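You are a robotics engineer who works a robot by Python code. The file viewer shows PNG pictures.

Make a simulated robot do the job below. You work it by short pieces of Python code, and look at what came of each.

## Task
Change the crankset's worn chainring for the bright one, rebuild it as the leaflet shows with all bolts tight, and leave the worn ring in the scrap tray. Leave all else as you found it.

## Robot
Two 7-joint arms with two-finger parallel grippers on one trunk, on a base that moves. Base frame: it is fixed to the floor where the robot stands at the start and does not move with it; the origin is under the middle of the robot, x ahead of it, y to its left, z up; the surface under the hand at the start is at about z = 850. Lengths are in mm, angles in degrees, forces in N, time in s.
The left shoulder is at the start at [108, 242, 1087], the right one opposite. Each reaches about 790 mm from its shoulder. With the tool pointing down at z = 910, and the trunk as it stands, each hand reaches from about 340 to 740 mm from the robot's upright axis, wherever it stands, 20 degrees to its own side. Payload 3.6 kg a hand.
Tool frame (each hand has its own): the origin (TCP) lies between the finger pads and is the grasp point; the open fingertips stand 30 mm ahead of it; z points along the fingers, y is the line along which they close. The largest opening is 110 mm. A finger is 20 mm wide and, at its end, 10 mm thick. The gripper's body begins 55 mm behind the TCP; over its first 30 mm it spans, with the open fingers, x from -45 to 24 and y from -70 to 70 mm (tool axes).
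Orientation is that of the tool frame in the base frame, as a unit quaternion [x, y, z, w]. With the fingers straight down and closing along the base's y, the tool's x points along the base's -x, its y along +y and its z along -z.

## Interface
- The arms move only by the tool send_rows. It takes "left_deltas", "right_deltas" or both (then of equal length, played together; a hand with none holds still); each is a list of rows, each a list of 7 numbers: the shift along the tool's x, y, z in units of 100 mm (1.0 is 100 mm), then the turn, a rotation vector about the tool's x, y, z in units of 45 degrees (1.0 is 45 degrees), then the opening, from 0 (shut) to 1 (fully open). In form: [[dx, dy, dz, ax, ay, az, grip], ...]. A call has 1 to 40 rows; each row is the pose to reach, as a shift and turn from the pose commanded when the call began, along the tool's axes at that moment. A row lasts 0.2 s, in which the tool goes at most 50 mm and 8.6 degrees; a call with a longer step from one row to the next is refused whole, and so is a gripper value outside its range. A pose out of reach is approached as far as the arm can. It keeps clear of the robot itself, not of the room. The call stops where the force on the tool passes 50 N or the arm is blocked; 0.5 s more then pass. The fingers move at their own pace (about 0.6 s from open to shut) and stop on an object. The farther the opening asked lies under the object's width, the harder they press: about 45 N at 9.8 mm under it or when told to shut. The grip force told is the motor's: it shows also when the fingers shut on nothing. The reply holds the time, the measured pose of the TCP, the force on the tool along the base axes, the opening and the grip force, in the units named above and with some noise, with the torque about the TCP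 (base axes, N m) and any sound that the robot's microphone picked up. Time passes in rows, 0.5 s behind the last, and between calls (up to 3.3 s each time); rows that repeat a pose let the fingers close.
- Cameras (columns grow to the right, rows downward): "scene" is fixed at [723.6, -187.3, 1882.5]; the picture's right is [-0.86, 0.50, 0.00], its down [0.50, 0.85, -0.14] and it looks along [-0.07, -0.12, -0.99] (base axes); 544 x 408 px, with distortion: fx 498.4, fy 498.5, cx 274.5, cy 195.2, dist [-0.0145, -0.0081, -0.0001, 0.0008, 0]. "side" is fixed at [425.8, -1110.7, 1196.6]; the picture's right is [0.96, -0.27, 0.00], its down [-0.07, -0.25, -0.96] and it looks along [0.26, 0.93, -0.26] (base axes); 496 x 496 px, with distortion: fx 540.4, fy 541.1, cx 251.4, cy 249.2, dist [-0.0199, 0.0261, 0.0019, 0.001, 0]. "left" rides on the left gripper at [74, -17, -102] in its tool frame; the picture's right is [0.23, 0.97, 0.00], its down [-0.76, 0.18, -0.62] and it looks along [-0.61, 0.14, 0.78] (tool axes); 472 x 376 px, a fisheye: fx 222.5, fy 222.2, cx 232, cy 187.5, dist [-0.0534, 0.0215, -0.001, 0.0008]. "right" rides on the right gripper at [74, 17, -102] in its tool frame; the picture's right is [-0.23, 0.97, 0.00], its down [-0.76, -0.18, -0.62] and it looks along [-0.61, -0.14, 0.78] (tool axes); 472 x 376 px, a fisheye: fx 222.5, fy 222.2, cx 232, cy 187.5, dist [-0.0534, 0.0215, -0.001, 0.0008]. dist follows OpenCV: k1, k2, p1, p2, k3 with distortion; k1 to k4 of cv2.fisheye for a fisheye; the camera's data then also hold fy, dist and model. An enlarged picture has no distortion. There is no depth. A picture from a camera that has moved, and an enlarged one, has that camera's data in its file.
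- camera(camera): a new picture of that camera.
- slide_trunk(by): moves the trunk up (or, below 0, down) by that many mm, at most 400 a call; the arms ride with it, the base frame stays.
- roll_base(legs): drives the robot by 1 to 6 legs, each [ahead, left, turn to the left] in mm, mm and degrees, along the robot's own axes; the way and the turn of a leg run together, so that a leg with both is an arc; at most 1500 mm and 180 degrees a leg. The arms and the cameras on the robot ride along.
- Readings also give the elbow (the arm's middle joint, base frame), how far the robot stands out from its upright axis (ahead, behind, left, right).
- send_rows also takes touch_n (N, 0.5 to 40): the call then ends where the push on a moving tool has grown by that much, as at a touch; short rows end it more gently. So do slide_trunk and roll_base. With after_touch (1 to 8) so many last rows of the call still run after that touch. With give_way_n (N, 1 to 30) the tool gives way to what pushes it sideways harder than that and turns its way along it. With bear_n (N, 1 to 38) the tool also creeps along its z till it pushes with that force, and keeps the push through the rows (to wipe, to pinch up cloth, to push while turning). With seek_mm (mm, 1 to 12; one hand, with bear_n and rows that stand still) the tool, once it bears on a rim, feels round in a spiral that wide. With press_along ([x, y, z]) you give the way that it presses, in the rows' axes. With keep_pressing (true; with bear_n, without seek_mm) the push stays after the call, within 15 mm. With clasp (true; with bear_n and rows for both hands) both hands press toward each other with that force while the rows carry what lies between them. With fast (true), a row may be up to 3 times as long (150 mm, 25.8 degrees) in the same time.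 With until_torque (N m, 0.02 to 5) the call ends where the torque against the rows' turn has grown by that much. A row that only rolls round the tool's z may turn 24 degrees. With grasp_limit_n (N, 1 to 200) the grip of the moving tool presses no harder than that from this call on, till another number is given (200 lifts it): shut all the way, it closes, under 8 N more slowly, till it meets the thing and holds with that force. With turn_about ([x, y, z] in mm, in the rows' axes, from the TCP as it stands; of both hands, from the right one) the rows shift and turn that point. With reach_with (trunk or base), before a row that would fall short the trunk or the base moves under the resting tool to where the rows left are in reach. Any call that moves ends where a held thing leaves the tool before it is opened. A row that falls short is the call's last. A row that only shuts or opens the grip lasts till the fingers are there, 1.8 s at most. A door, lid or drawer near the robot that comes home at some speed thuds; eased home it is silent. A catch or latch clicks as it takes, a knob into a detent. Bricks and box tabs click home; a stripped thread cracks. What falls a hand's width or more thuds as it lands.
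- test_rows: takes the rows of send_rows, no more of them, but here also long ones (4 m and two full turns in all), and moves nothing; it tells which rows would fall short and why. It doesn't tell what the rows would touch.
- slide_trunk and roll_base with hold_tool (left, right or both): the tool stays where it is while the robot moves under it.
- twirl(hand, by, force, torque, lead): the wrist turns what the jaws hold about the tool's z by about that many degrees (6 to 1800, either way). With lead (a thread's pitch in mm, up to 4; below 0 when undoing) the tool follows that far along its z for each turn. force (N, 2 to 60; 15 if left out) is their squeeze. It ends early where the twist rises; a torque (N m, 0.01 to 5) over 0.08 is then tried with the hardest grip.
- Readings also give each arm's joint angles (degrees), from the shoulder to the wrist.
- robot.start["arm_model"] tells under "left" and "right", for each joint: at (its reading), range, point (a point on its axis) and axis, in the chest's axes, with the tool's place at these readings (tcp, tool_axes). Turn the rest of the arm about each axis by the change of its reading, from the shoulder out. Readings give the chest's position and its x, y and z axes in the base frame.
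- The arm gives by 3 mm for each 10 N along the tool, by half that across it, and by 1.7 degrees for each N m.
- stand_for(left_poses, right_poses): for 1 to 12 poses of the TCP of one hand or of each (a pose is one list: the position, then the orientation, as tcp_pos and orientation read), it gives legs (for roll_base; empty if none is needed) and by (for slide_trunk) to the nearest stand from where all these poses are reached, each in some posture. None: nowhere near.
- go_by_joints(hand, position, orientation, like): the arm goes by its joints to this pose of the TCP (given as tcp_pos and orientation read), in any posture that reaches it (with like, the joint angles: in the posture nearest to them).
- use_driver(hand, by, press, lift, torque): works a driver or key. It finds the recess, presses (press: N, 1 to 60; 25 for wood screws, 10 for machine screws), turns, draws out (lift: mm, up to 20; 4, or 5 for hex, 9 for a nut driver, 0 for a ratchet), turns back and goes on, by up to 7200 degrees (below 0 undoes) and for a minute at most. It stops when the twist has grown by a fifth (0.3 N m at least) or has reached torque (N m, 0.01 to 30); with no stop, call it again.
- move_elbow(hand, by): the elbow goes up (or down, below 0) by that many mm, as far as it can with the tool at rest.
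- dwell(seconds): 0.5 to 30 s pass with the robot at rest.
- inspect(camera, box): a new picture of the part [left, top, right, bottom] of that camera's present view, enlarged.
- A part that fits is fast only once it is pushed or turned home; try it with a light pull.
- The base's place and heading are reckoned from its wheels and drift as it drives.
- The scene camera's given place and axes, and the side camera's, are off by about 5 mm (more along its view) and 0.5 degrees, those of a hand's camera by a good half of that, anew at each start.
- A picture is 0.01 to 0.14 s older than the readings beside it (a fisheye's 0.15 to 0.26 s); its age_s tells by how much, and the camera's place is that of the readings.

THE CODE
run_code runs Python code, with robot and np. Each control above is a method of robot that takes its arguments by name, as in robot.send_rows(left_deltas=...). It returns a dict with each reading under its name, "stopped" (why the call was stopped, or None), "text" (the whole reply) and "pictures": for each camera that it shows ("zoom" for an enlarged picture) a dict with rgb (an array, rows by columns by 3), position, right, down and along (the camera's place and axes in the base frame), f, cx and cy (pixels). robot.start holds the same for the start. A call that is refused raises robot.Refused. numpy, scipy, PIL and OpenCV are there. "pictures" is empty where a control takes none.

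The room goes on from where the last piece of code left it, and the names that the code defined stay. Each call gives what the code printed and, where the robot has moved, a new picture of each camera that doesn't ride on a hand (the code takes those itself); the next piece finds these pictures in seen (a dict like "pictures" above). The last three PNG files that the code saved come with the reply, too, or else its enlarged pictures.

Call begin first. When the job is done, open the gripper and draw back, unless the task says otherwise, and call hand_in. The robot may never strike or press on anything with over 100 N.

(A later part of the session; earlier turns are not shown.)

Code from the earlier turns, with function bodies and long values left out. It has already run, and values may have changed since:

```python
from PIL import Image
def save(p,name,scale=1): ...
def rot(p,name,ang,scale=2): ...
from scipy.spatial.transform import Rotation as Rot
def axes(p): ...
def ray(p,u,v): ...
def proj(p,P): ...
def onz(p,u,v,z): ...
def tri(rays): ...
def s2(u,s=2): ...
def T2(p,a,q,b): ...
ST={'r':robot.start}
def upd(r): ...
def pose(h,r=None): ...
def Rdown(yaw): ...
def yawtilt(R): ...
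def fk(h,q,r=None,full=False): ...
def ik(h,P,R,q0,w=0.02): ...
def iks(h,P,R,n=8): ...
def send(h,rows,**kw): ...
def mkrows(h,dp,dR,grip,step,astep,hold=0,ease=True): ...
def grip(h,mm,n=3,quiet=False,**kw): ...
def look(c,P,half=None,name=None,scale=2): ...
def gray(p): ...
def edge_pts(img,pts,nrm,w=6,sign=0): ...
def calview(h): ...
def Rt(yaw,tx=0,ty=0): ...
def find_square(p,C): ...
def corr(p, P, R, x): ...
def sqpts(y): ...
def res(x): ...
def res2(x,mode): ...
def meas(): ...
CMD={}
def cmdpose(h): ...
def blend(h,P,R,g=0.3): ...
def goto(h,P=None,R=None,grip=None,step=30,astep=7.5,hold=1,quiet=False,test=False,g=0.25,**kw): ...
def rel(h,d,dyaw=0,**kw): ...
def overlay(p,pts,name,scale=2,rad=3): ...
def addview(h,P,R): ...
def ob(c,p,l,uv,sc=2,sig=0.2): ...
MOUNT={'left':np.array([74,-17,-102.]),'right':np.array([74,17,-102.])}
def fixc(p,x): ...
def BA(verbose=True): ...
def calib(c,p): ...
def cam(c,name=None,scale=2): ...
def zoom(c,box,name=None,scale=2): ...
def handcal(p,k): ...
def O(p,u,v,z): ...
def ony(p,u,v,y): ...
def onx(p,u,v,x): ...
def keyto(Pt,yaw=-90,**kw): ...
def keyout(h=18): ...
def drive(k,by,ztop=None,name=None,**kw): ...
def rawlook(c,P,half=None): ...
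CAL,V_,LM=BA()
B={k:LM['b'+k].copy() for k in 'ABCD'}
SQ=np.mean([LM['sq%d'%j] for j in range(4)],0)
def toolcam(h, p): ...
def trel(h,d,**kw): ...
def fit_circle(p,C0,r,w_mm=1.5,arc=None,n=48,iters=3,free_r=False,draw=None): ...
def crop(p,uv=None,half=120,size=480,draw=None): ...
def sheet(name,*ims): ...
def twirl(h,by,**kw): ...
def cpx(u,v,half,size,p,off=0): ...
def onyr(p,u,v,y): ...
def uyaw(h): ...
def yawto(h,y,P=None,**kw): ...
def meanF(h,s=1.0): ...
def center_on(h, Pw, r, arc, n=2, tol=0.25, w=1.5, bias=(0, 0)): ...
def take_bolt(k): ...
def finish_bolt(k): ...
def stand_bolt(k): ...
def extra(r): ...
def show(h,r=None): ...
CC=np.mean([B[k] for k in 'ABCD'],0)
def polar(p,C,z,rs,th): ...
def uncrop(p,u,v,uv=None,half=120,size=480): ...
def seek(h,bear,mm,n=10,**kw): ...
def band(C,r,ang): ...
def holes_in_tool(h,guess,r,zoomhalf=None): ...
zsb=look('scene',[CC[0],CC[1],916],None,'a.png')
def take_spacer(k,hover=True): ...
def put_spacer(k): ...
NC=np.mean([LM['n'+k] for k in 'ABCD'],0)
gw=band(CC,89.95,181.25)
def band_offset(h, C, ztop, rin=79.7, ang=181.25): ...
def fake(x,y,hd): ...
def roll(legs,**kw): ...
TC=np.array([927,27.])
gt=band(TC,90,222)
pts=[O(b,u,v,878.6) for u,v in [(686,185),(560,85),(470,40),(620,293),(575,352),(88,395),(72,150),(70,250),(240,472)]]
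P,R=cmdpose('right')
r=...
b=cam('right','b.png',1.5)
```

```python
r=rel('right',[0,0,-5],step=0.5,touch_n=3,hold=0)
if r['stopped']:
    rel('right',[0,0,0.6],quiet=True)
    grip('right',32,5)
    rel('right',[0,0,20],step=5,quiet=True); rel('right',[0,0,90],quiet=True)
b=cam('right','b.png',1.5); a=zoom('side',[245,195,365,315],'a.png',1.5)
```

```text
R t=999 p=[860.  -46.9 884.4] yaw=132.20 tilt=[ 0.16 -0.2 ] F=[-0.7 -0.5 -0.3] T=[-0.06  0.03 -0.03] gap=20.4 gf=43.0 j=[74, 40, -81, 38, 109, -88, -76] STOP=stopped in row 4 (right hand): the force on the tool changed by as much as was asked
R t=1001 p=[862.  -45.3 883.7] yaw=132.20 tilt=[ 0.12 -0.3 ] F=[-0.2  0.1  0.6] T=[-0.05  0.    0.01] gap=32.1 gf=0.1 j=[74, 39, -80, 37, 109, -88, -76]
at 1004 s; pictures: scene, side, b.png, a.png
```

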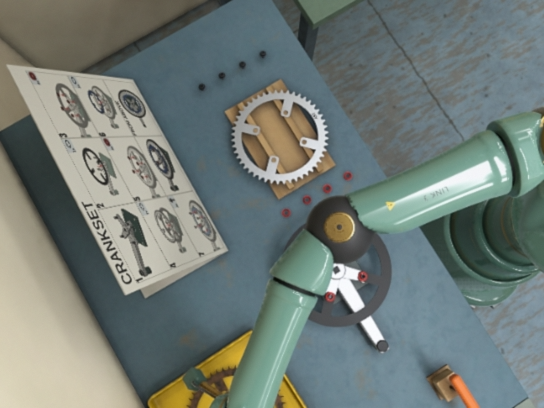

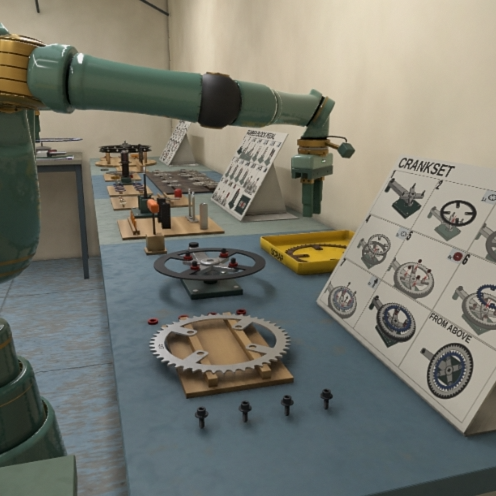

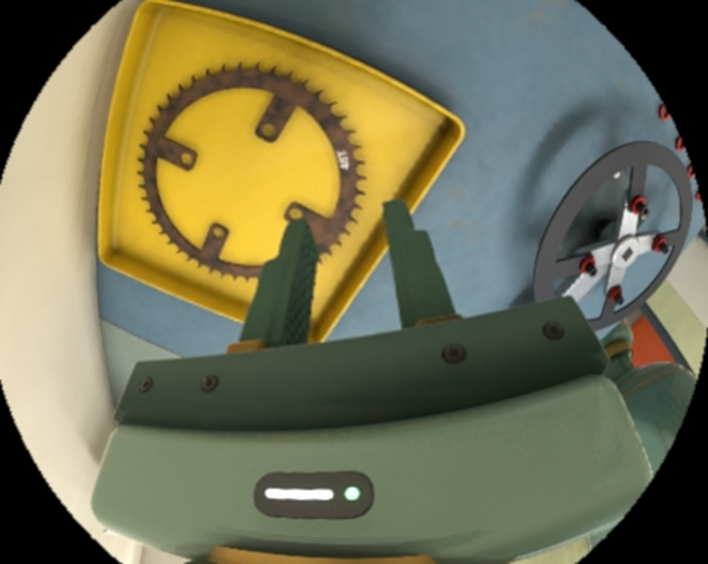

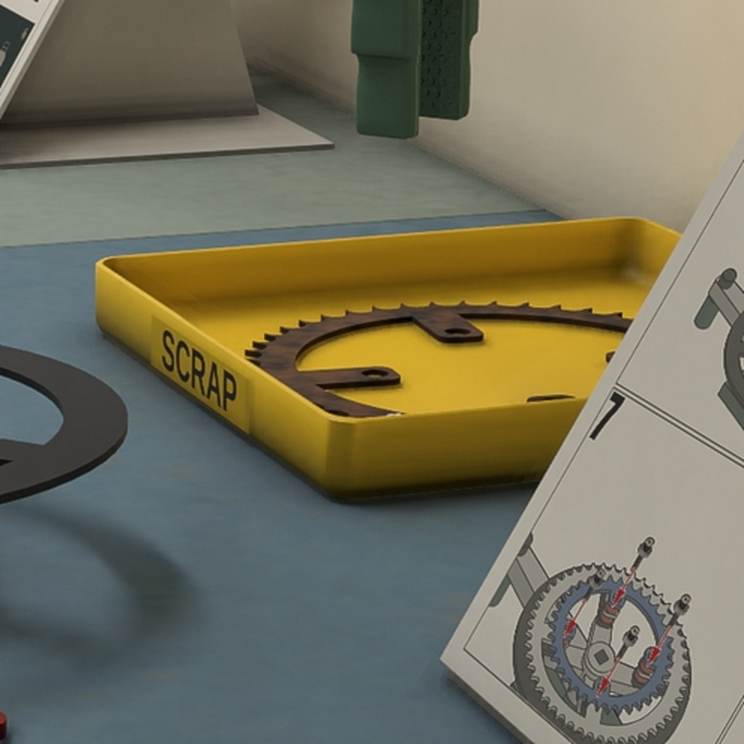

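```python
goto('right',[760,0,1080],128,quiet=True); goto('right',[540,150,1090],124,quiet=True)
roll([[0,0,-33.5],[0,-136,0]])
```

```text
L t=1012 p=[ 470.9  202.6 1130.2] yaw=-88.70 tilt=[ 0.   -0.16] F=[-0.2  0.  -0.3] T=[-0.02  0.04 -0.02] gap=16.7 gf=44.3 j=[88, 72, -65, 131, 148, -132, 19]
R t=1012 p=[ 539.6 -222.9 1091.1] yaw=91.94 tilt=[-0.16  0.16] F=[-0.6  0.9  0.3] T=[0.   0.01 0.  ] gap=32.1 gf=0.2 j=[104, 35, -93, 114, 131, -108, 22]
[133.0, -99.9, 0.3] [465.0, 307.0, 600.0, 459.0]
at 1012 s; pictures: scene, side
```

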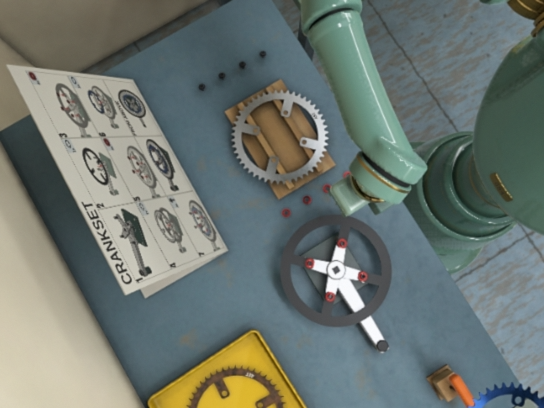

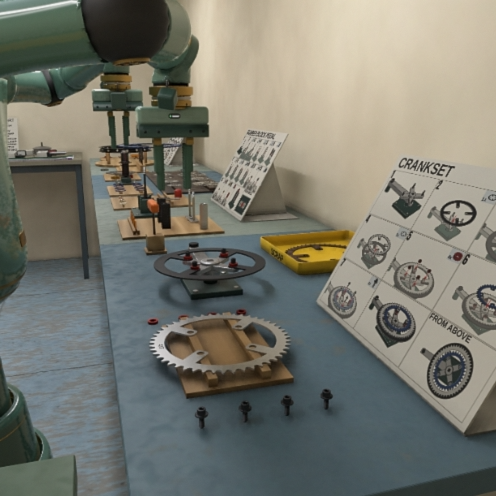

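```python
PAIRS=[]
SQP=np.array([LM['sq%d'%j] for j in range(4)])
for P,y in [([600,-140,990],90),([625,-120,975],90),([610,-123,980],135),([617,-123,980],50),([590,-130,975],90)]:
    goto('right',P,y,hold=3,quiet=True); z=look('right',SQ); q=find_square(z,SQ)
    if q is None: print('none'); continue
    W=np.array([onz(z,*u,SQ[2]) for u in q]); d=W.mean(0)-SQ
    a=W-W.mean(0); b_=SQP-SQ; ang=np.degrees(np.arctan2(np.sum(b_[:,0]*a[:,1]-b_[:,1]*a[:,0]),np.sum(a[:,:2]*b_[:,:2])))
    print(d,round(ang,2),round(np.linalg.norm(a[:,:2],axis=1).mean(),3)); PAIRS.append((SQ[:2],W.mean(0)[:2]))
D0_=np.mean([b_-a for a,b_ in PAIRS],0); print(D0_)
goto('right',[NC[0]+D0_[0],NC[1]+D0_[1]+20,960],90,hold=3,quiet=True)
z=look('right',NC,80); overlay(z,[LM['n'+k]+np.r_[D0_,0] for k in 'ABCD'],'a.png')
```

```text
[0.41 0.94 0.  ] 0.29 9.053
[0.4  2.32 0.  ] 0.24 9.075
[1.09 1.1  0.  ] 0.2 9.033
[-0.3   1.16  0.  ] 0.43 9.046
none
[0.4  1.38]
at 1027 s; pictures: scene, side, a.png
```

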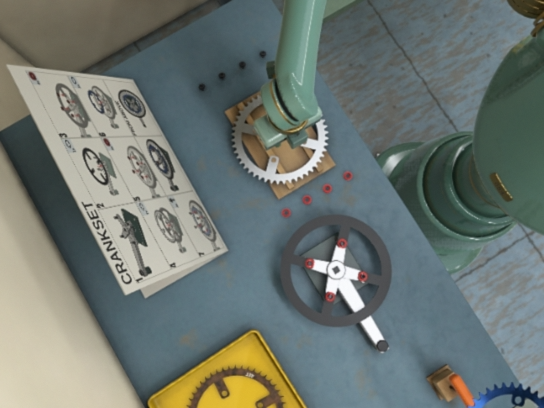

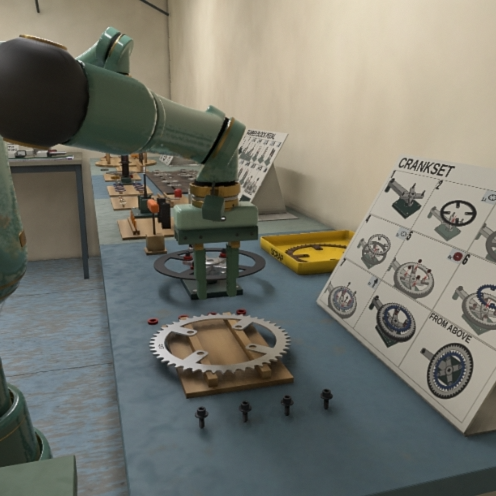

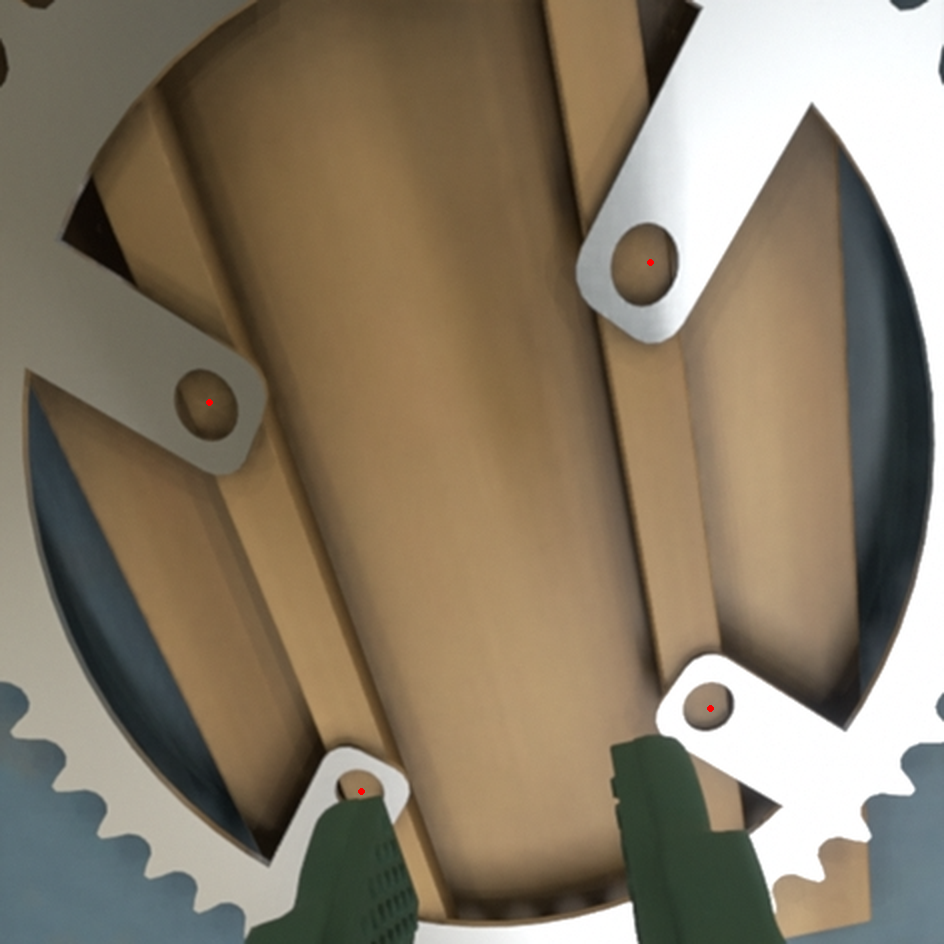

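```python
ODO=dict(R=Rot.from_euler('z',0.2,degrees=True),t=np.array([0.4,1.4,0]),c=SQ.copy())
def toworld(p): return ODO['R'].inv().apply(np.array(p,float)-ODO['c']-ODO['t'])+ODO['c']
def pose(h,r=None):
    r=r or ST['r']; return toworld(r[h+'_tcp_pos']),ODO['R'].inv()*Rot.from_quat(r[h+'_orientation'])
def calib(c,p):
    if c in ('scene','side'): return fixc(p,CAL[c])
    P,R=pose(c); q=dict(p); est=[toworld(p['position']),P+R.apply(MOUNT[c])]
    q['right'],q['down'],q['along']=ODO['R'].inv().apply(axes(p).T)
    if c in CMD and np.linalg.norm(CMD[c][0]-P)<3: est.append(CMD[c][0]+R.apply(MOUNT[c]))
    q['position']=np.mean(est,0); return corr(q,P,R,CAL[c])
for h in CMD: CMD[h]=(toworld(CMD[h][0]),ODO['R'].inv()*CMD[h][1])
gn=band(NC,89.95,181.35); print(gn)
goto('right',[*gn,950],91.35,grip=33/110,quiet=True)
goto('right',[*gn,922],91.35,step=12,quiet=True,hold=2)
goto('right',[*gn,908],91.35,step=6,hold=2)
off,im=band_offset('right',NC,872,ang=181.35); print('radial offset',off)
P,R=cmdpose('right'); g=[R.inv().apply(LM['n'+k]-P) for k in 'ADC']; hh,ims=holes_in_tool('right',g,5.25); print(np.array(g)); print(hh)
a=look('side',[*gn,872]); sheet('a.png',im,crop(a,half=160)); sheet('b.png',*ims)
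```

```text
[ 483.52 -416.64]
R t=1032 p=[ 484.07 -417.44  907.9 ] yaw=91.26 tilt=[ 0.24 -0.08] F=[-0.1 -0.3 -0.6] T=[0.   0.01 0.02] gap=32.7 gf=0.1 j=[73, 70, -95, 123, 94, -86, -10]
radial offset 0.7569571847553433
[[  36.7   -52.98   36.04]
 [  36.56 -126.63   36.1 ]
 [ -37.09 -126.39   36.11]]
[[  35.07  -52.03   36.04    5.2     0.01]
 [  35.2  -124.77   36.1     5.14    0.02]
 [ -37.61 -124.31   36.11    5.12    0.02]]
at 1031 s; pictures: scene, side, a.png, b.png
```

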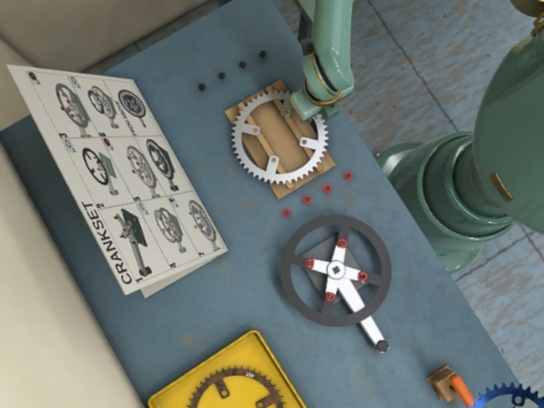

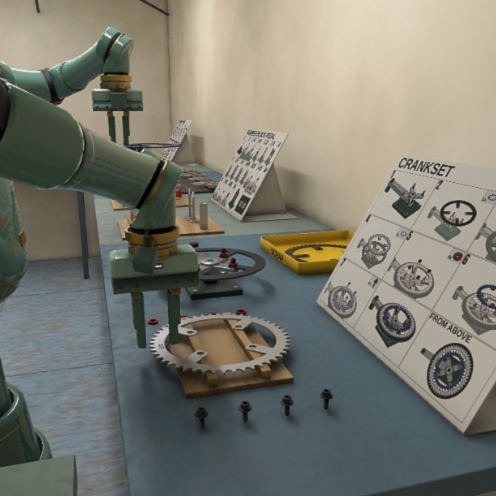

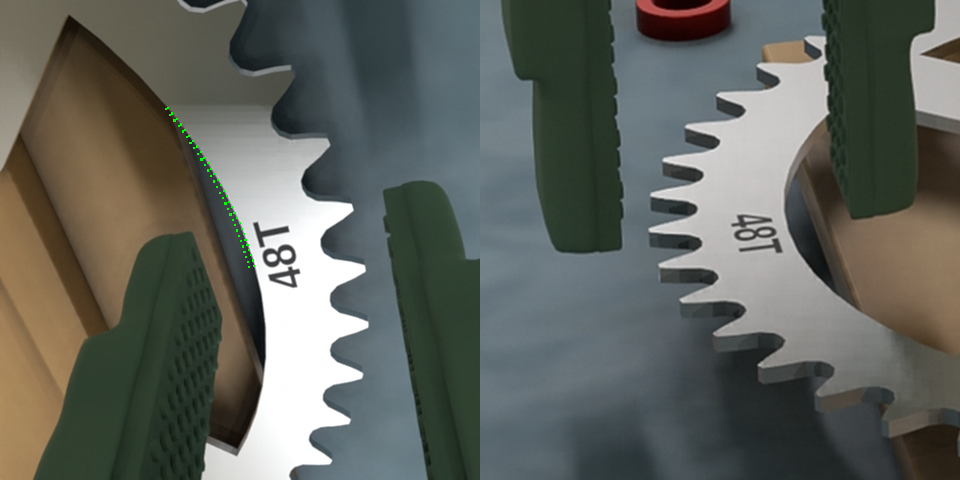

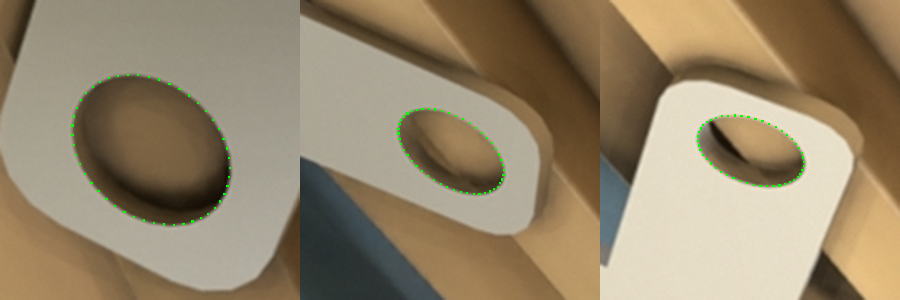

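```python
trel('right',[-1.8,0.4,0],quiet=True)
r=rel('right',[0,0,895.0-cmdpose('right')[0][2]],step=2,touch_n=3)
a0=look('side',[*gn,872])
if not r['stopped']:
    grip('right',0,6,grasp_limit_n=10)
    grip('right',0,4,grasp_limit_n=200)
    a=look('side',[*gn,872])
    rel('right',[0,0,10],step=1.5); print(meanF('right'))
a2=look('side',[560,-415,880],80)
sheet('a.png',crop(a0,half=160),crop(a,half=160),crop(a2,half=248))
```

```text
R t=1034 p=[ 483.48 -415.04  895.8 ] yaw=91.26 tilt=[0.24 0.08] F=[ 0.2 -1.1  0.3] T=[-0.03  0.   -0.01] gap=32.7 gf=0.0 j=[71, 69, -95, 122, 91, -84, -10]
R t=1037 p=[ 482.88 -415.13  895.3 ] yaw=91.42 tilt=[0.16 0.  ] F=[ 0.5 -0.2 -0.8] T=[ 0.    0.06 -0.01] gap=20.7 gf=12.0 j=[71, 69, -95, 122, 92, -84, -10]
R t=1038 p=[ 482.38 -415.83  895.4 ] yaw=91.26 tilt=[-0.16 -0.  ] F=[0.6 0.  0.2] T=[-0.03  0.03  0.02] gap=20.0 gf=43.7 j=[71, 69, -95, 122, 92, -85, -10]
R t=1040 p=[ 482.88 -414.63  905.2 ] yaw=91.26 tilt=[-0.08 -0.08] F=[ 0.  -0.2 -1.2] T=[0.01 0.06 0.01] gap=20.0 gf=43.2 j=[72, 70, -95, 123, 93, -86, -10]
[-0.2  -0.21 -0.71]
at 1041 s; pictures: scene, side, a.png
```

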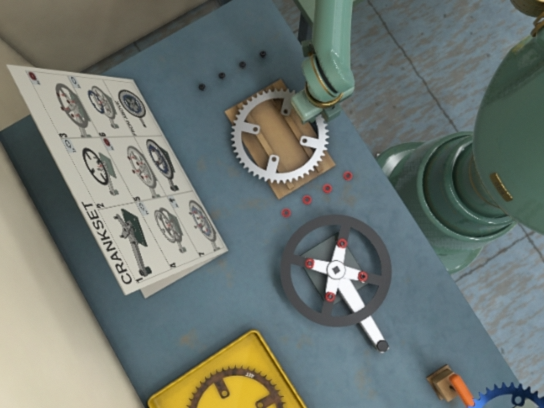

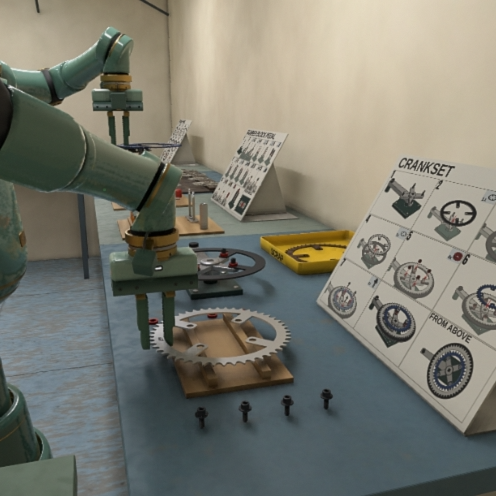

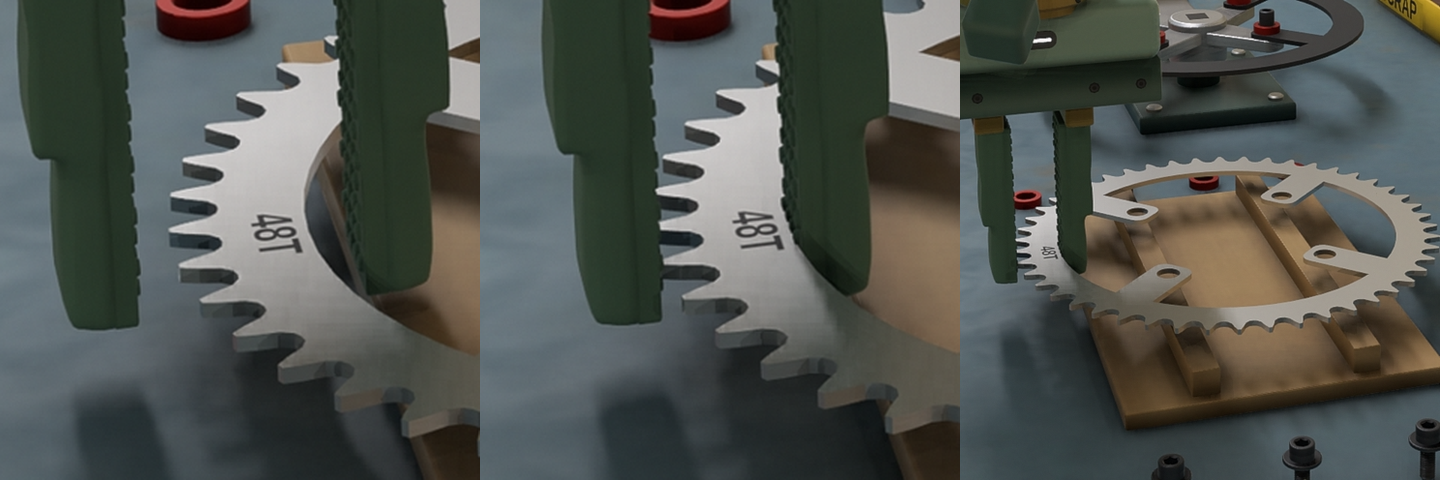

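```python
rel('right',[0,0,75],step=12,quiet=True)
goto('right',[*gw,980],91.25,step=20,quiet=True)
goto('right',[*gw,956],91.25,step=6,quiet=True,hold=2)
goto('right',[*gw,947],91.25,step=3,hold=2)
zs_=look('scene',[CC[0],CC[1],916],None,'a.png'); zd_=look('side',[CC[0],CC[1],916],None,'b.png')
NT={k:np.array(v) for k,v in dict(A=[36.8,-53.1,24.5],D=[36.8,-126.6,24.5],C=[-36.8,-126.6,24.5],B=[-36.8,-53.1,24.5]).items()}
hh,ims=holes_in_tool('right',[NT[k] for k in 'ADC'],5.25); print(hh); sheet('c.png',*ims)
```

```text
R t=1050 p=[ 526.89 -126.59  946.1 ] yaw=91.26 tilt=[-0.16 -0.  ] F=[-0.5 -0.4 -0.9] T=[-0.01  0.04  0.  ] gap=20.0 gf=43.6 j=[84, 17, -97, 103, 107, -99, 26]
[[  36.24  -53.89   24.5     4.52    0.08]
 [  36.36 -126.14   24.5     5.11    0.02]
 [ -38.47 -128.02   24.5     5.18    0.03]]
at 1050 s; pictures: scene, side, a.png, b.png, c.png
```

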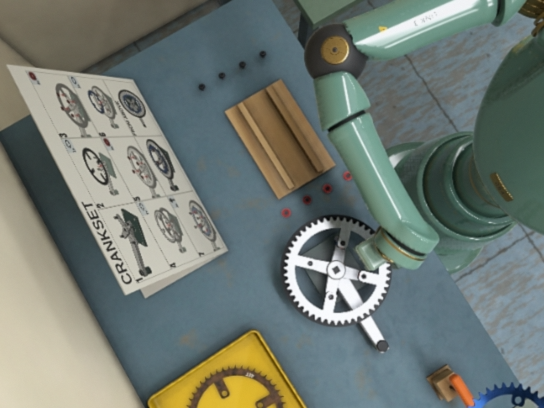

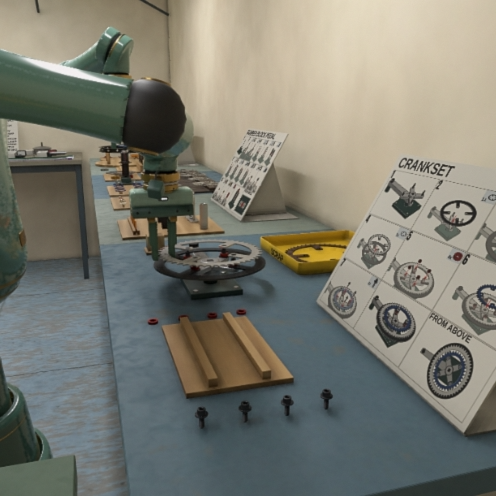

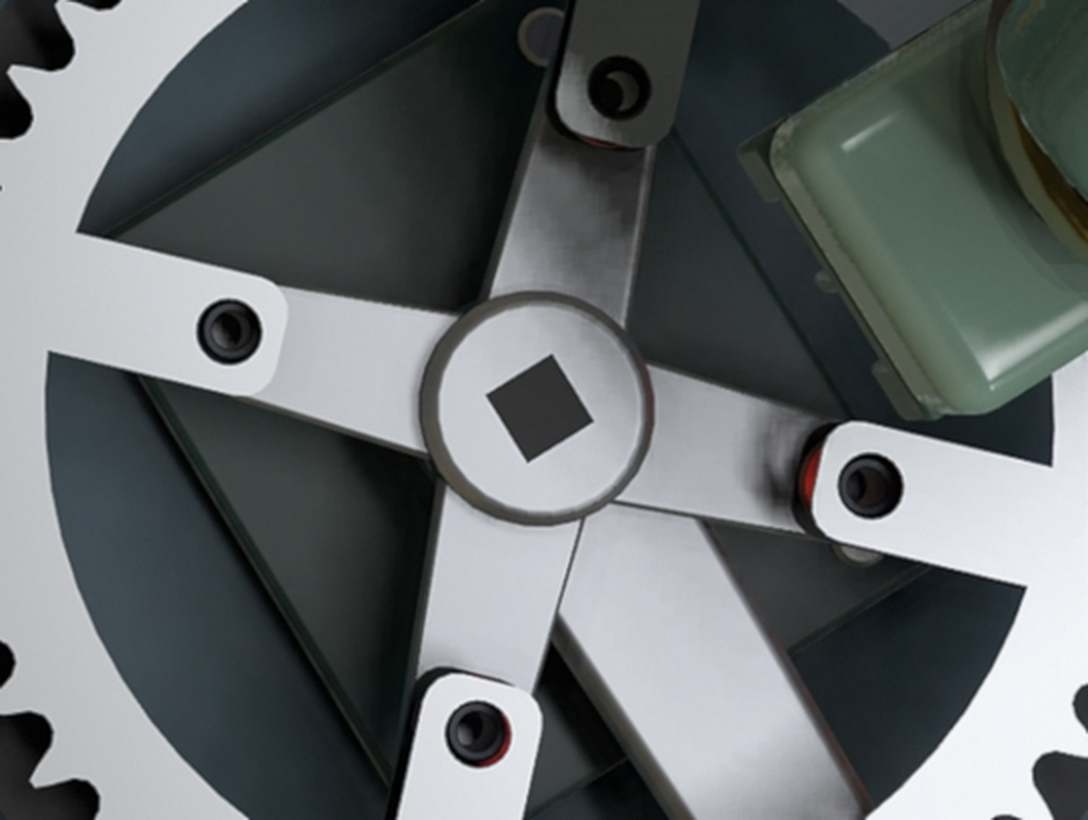

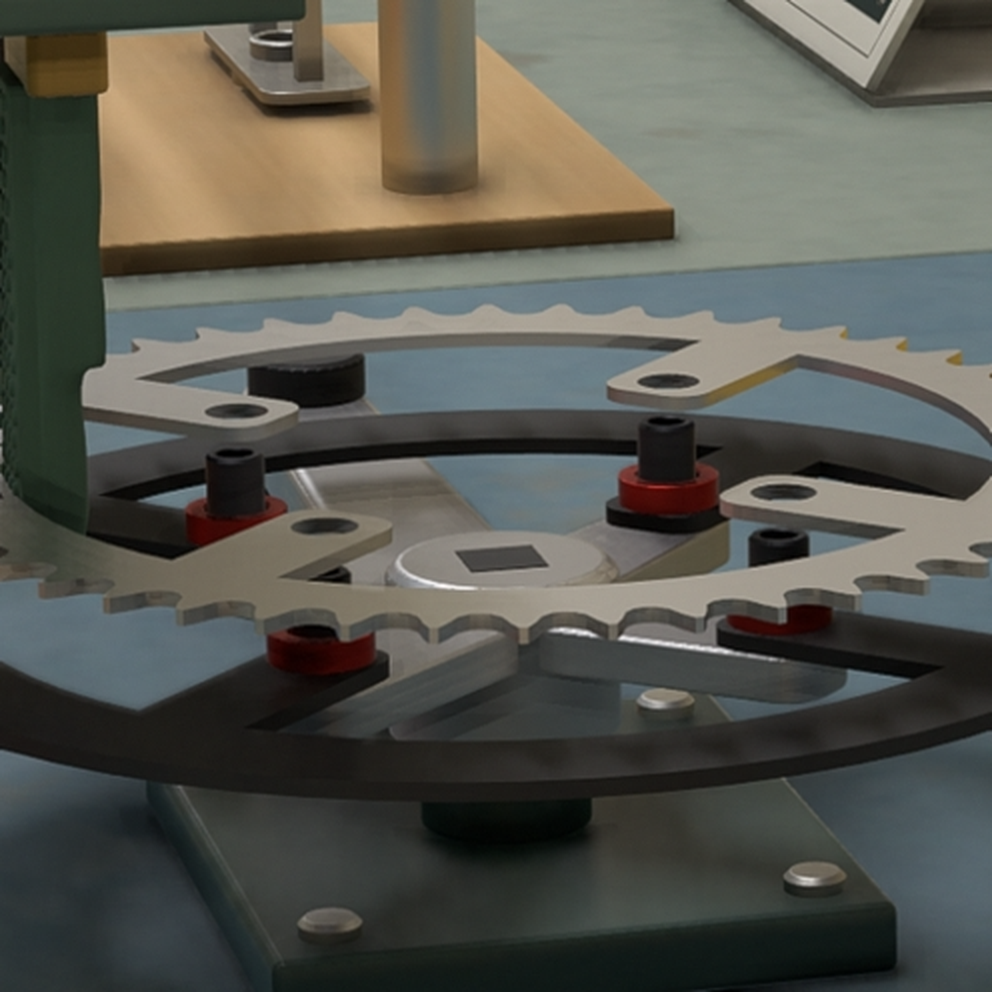

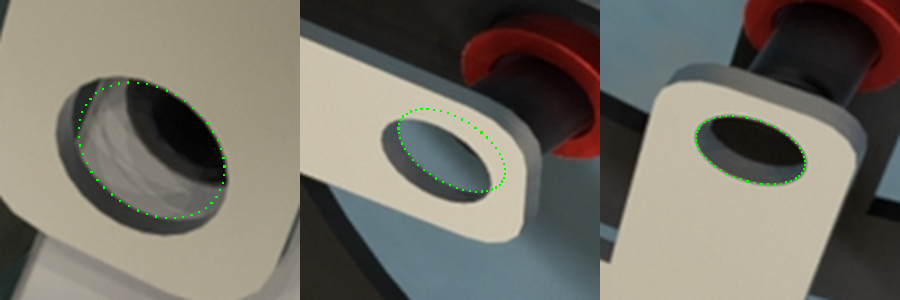

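```python
PO={}
for k in 'ABCD':
    c,rr,e=fit_circle(zsb,[*B[k][:2],916.3],3.2,0.45,free_r=False); PO[k]=c
pc=np.mean(list(PO.values()),0); ang=np.mean([(np.degrees(np.arctan2(*(PO[k]-pc)[1::-1]))-a+180)%360-180 for k,a in zip('ABCD',(225,135,45,-45))])
print(PO,pc,ang,[np.linalg.norm(PO[k]-pc) for k in 'ABCD'])
POST={k:np.r_[band(pc,52.05,a+ang),916.3] for k,a in zip('ABCD',(225,135,45,-45))}
print({k:POST[k]-PO[k] for k in 'ABCD'})
for k,uv in dict(A=(326,526),B=(237,411),C=(668,381),D=(784,492)).items(): print(k,ony(zd_,*uv,POST[k][1]))
def ring_meas(ztop,keys='ABCD',r=5.25,guess=(0,0)):
    p=look('scene',[CC[0],CC[1],916]); H={}; dr=[]
    for k in keys:
        zt_=ztop[k] if isinstance(ztop,dict) else ztop
        c,rr,e=fit_circle(p,[POST[k][0]+guess[0],POST[k][1]+guess[1],zt_],r,1.3,draw=dr); H[k]=c
    a=np.array([H[k][:2] for k in keys]); b=np.array([POST[k][:2] for k in keys]); am,bm=a.mean(0),b.mean(0); a0,b0=a-am,b-bm
    th=np.degrees(np.arctan2(np.sum(a0[:,0]*b0[:,1]-a0[:,1]*b0[:,0]),np.sum(a0*b0)))
    print('   need',{k:np.round(POST[k][:2]-H[k][:2],2).tolist() for k in keys},'mean',bm-am,'dyaw',round(th,2))
    return bm-am,th,am,np.hstack([crop(p,proj(p,H[k]),half=35,size=280,draw=dr) for k in keys])
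d,th_,am,im=ring_meas(922.7); Image.fromarray(im).save('a.png')
```

```text
{'A': array([ 580.78, -160.42,  916.3 ]), 'B': array([579.22, -86.72, 916.3 ]), 'C': array([652.87, -85.05, 916.3 ]), 'D': array([ 654.41, -158.76,  916.3 ])} [ 616.82 -122.74  916.3 ] 1.251071786906202 [np.float64(52.142887457484875), np.float64(52.066035196951454), np.float64(52.15540513872075), np.float64(52.060805139202806)]
{'A': array([0.05, 0.08, 0.  ]), 'B': array([ 0.  , -0.02,  0.  ]), 'C': array([-0.06, -0.09,  0.  ]), 'D': array([0.01, 0.03, 0.  ])}
A [ 582.34 -160.34  923.59]
B [580.11 -86.74 923.64]
C [653.36 -85.14 923.28]
D [ 655.59 -158.73  923.18]
   need {'A': [-0.63, 0.65], 'B': [-0.38, 0.51], 'C': [-0.48, 0.12], 'D': [-0.85, 0.28]} mean [-0.59  0.39] dyaw -0.26
at 1050 s; pictures: a.png
```

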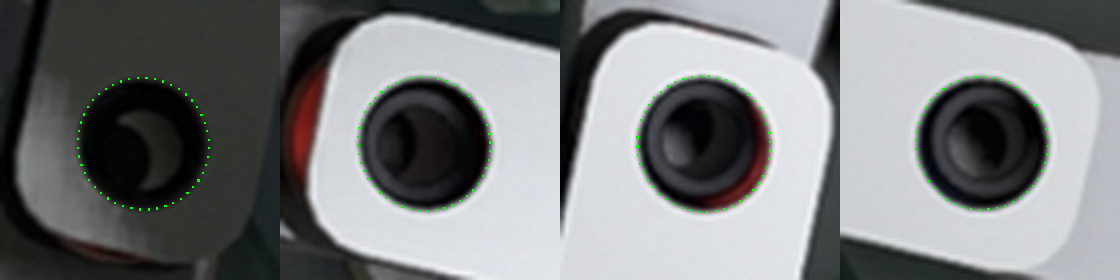

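```python
def ring_fix(h,d,th,am,dz=0,**kw):
    P,R=cmdpose(h); Rz=Rot.from_euler('z',th,degrees=True); c=np.r_[am,P[2]]
    Pn=Rz.apply(P-c)+c+np.r_[d,dz]; return goto(h,Pn,Rz*R,g=0,**kw)
ring_fix('right',d+[-0.1,0],th_,am,-3.2,step=1,hold=2)
d,th_,am,im=ring_meas(920.2); Image.fromarray(im).save('a.png')
zd_=look('side',[CC[0],CC[1],916],None,'b.png')
```

```text
R t=1052 p=[ 527.2  -123.99  943.1 ] yaw=90.77 tilt=[-0.16 -0.  ] F=[ 0.7  0.3 -0.4] T=[-0.01  0.08 -0.01] gap=20.0 gf=43.4 j=[83, 17, -97, 102, 107, -99, 27]
   need {'A': [-0.09, -0.6], 'B': [-0.39, -0.66], 'C': [-0.53, -0.42], 'D': [-0.27, -0.26]} mean [-0.32 -0.49] dyaw 0.22
at 1052 s; pictures: scene, side, a.png, b.png
```

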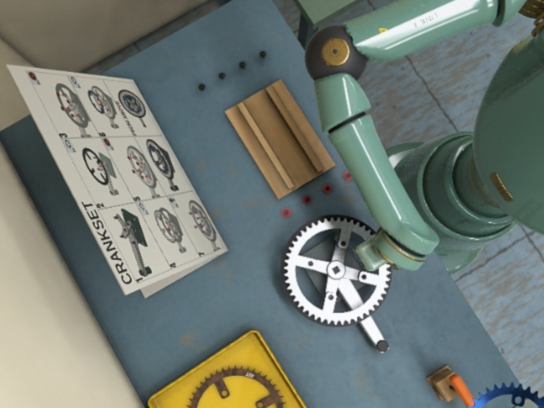

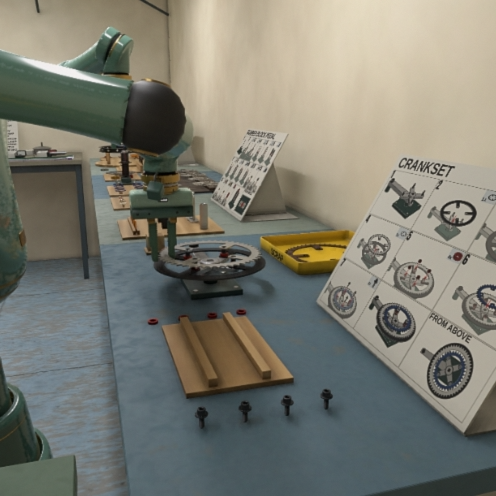

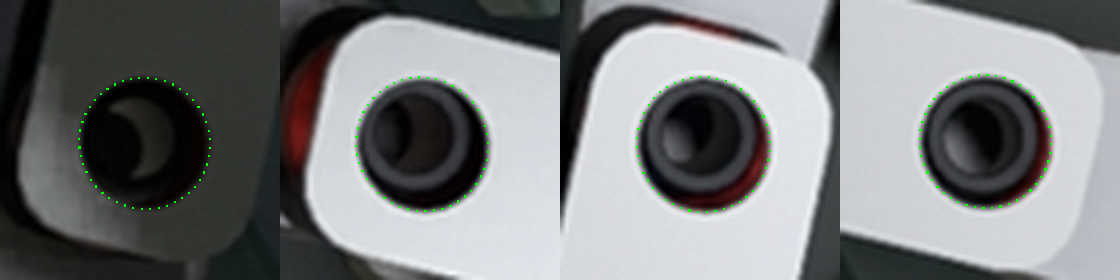

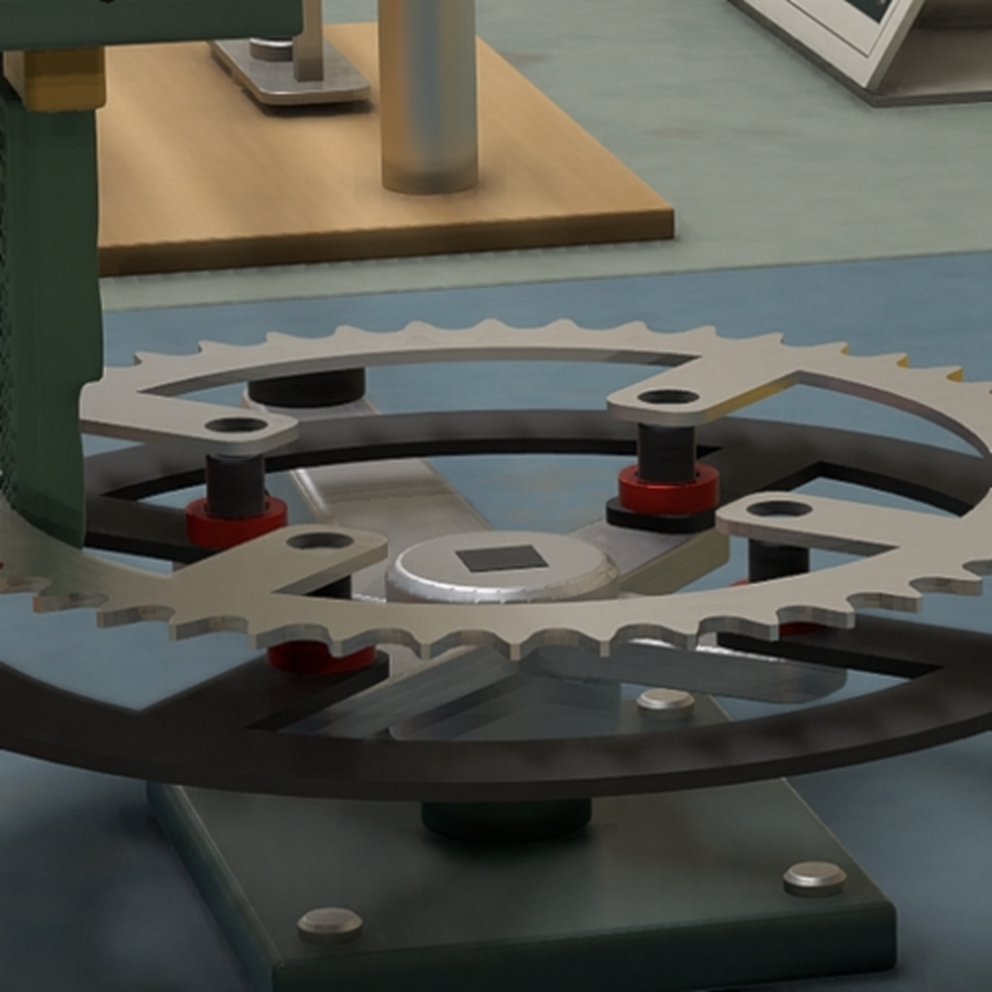

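```python
ring_fix('right',d*0.7,th_*0.5,am,-1.0,step=0.5,hold=1,quiet=True)
d,th_,am,im=ring_meas(919.7)
r=rel('right',[0,0,-5],step=0.4,touch_n=2.5)
print(meanF('right'))
zd_=look('side',[CC[0],CC[1],916],None,'b.png')
d,th_,am,im=ring_meas(915.5); Image.fromarray(im).save('a.png')
```

```text
need {'A': [-0.03, 0.25], 'B': [-0.36, 0.16], 'C': [-0.49, 0.4], 'D': [-0.22, 0.51]} mean [-0.27  0.33] dyaw 0.21
R t=1056 p=[ 525.7  -123.58  936.8 ] yaw=90.93 tilt=[-0.16 -0.  ] F=[1.3 0.3 0.3] T=[-0.03  0.04  0.01] gap=20.0 gf=43.5 j=[83, 17, -98, 102, 106, -98, 27]
[ 1.2  -0.59 -0.23]
   need {'A': [0.5, 0.04], 'B': [0.3, -0.06], 'C': [0.19, 0.06], 'D': [0.33, 0.16]} mean [0.33 0.05] dyaw 0.11
at 1057 s; pictures: scene, side, b.png, a.png
```

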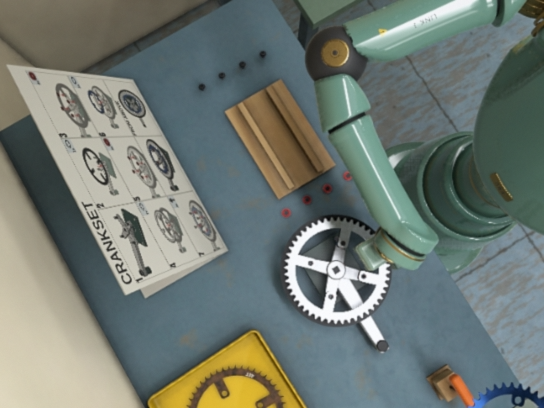

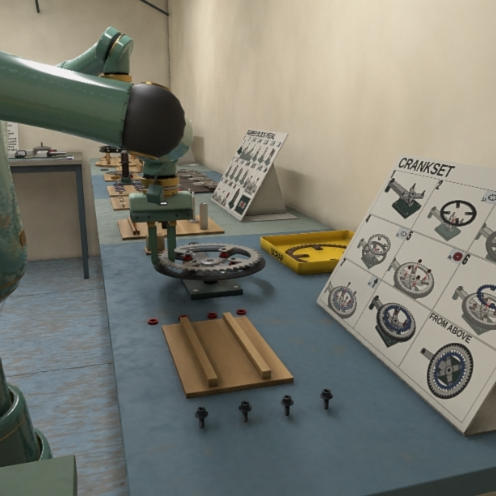

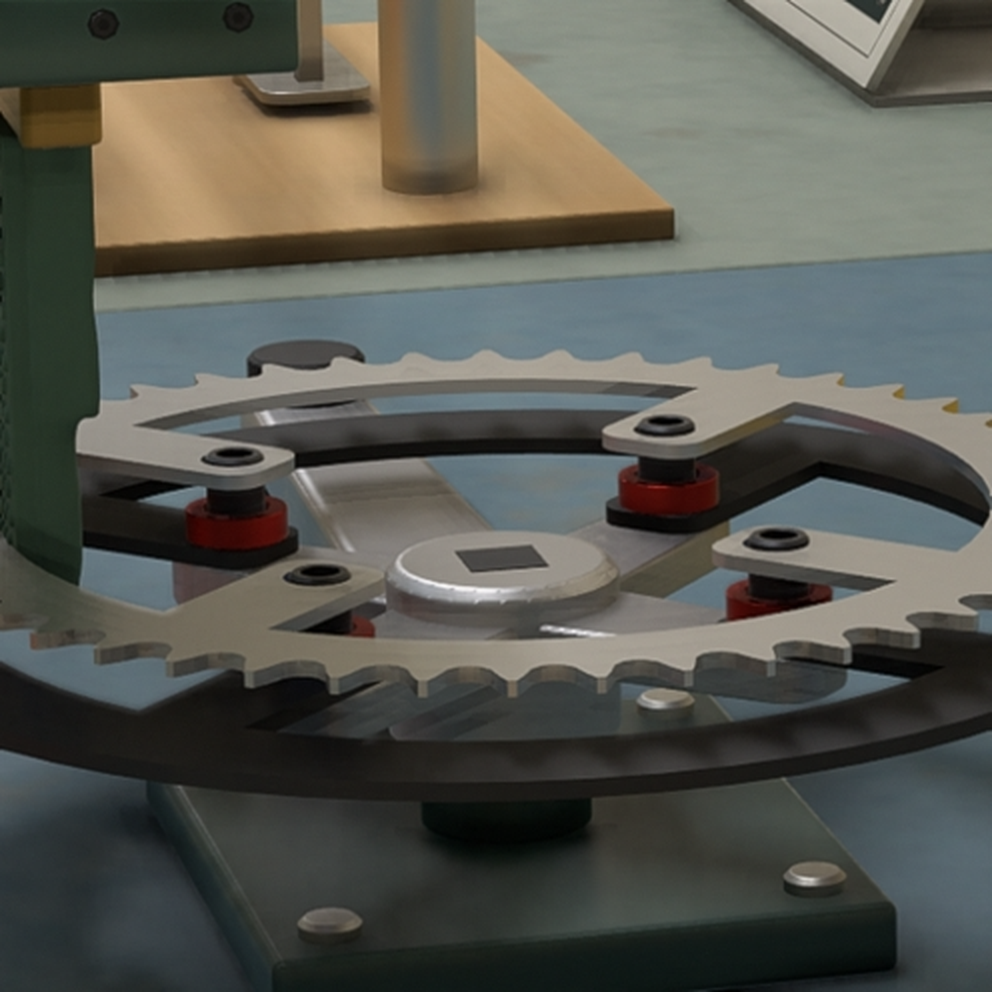

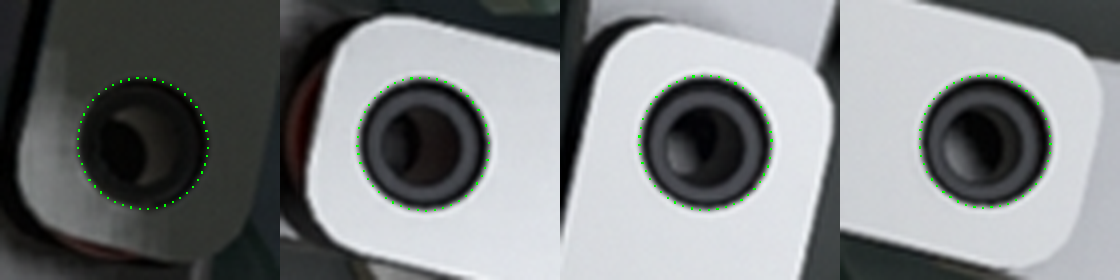

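```python
r=rel('right',[0.3,0,-7.5],step=0.4,touch_n=3)
print(meanF('right'))
a=look('side',[CC[0],CC[1],912])
grip('right',32,5)
rel('right',[0,0,18],step=3,quiet=True); rel('right',[0,0,50],quiet=True)
zd_=look('side',[CC[0],CC[1],912],None,'b.png'); save(a,'a.png',1.5)
```

```text
R t=1061 p=[ 525.69 -124.08  933.1 ] yaw=91.10 tilt=[-0.16  0.16] F=[0.2 1.1 0.3] T=[0.02 0.07 0.11] gap=20.0 gf=43.6 j=[82, 17, -98, 102, 105, -98, 26] STOP=stopped in row 18 (right hand): the force on the tool changed by as much as was asked
[ 1.18 -0.14  0.69]
R t=1064 p=[ 526.2  -122.28  932.3 ] yaw=90.93 tilt=[-0.16 -0.  ] F=[-0.8 -0.4  0.9] T=[0.03 0.05 0.  ] gap=32.0 gf=0.2 j=[82, 17, -98, 102, 105, -98, 26]
at 1067 s; pictures: scene, side, b.png, a.png
```

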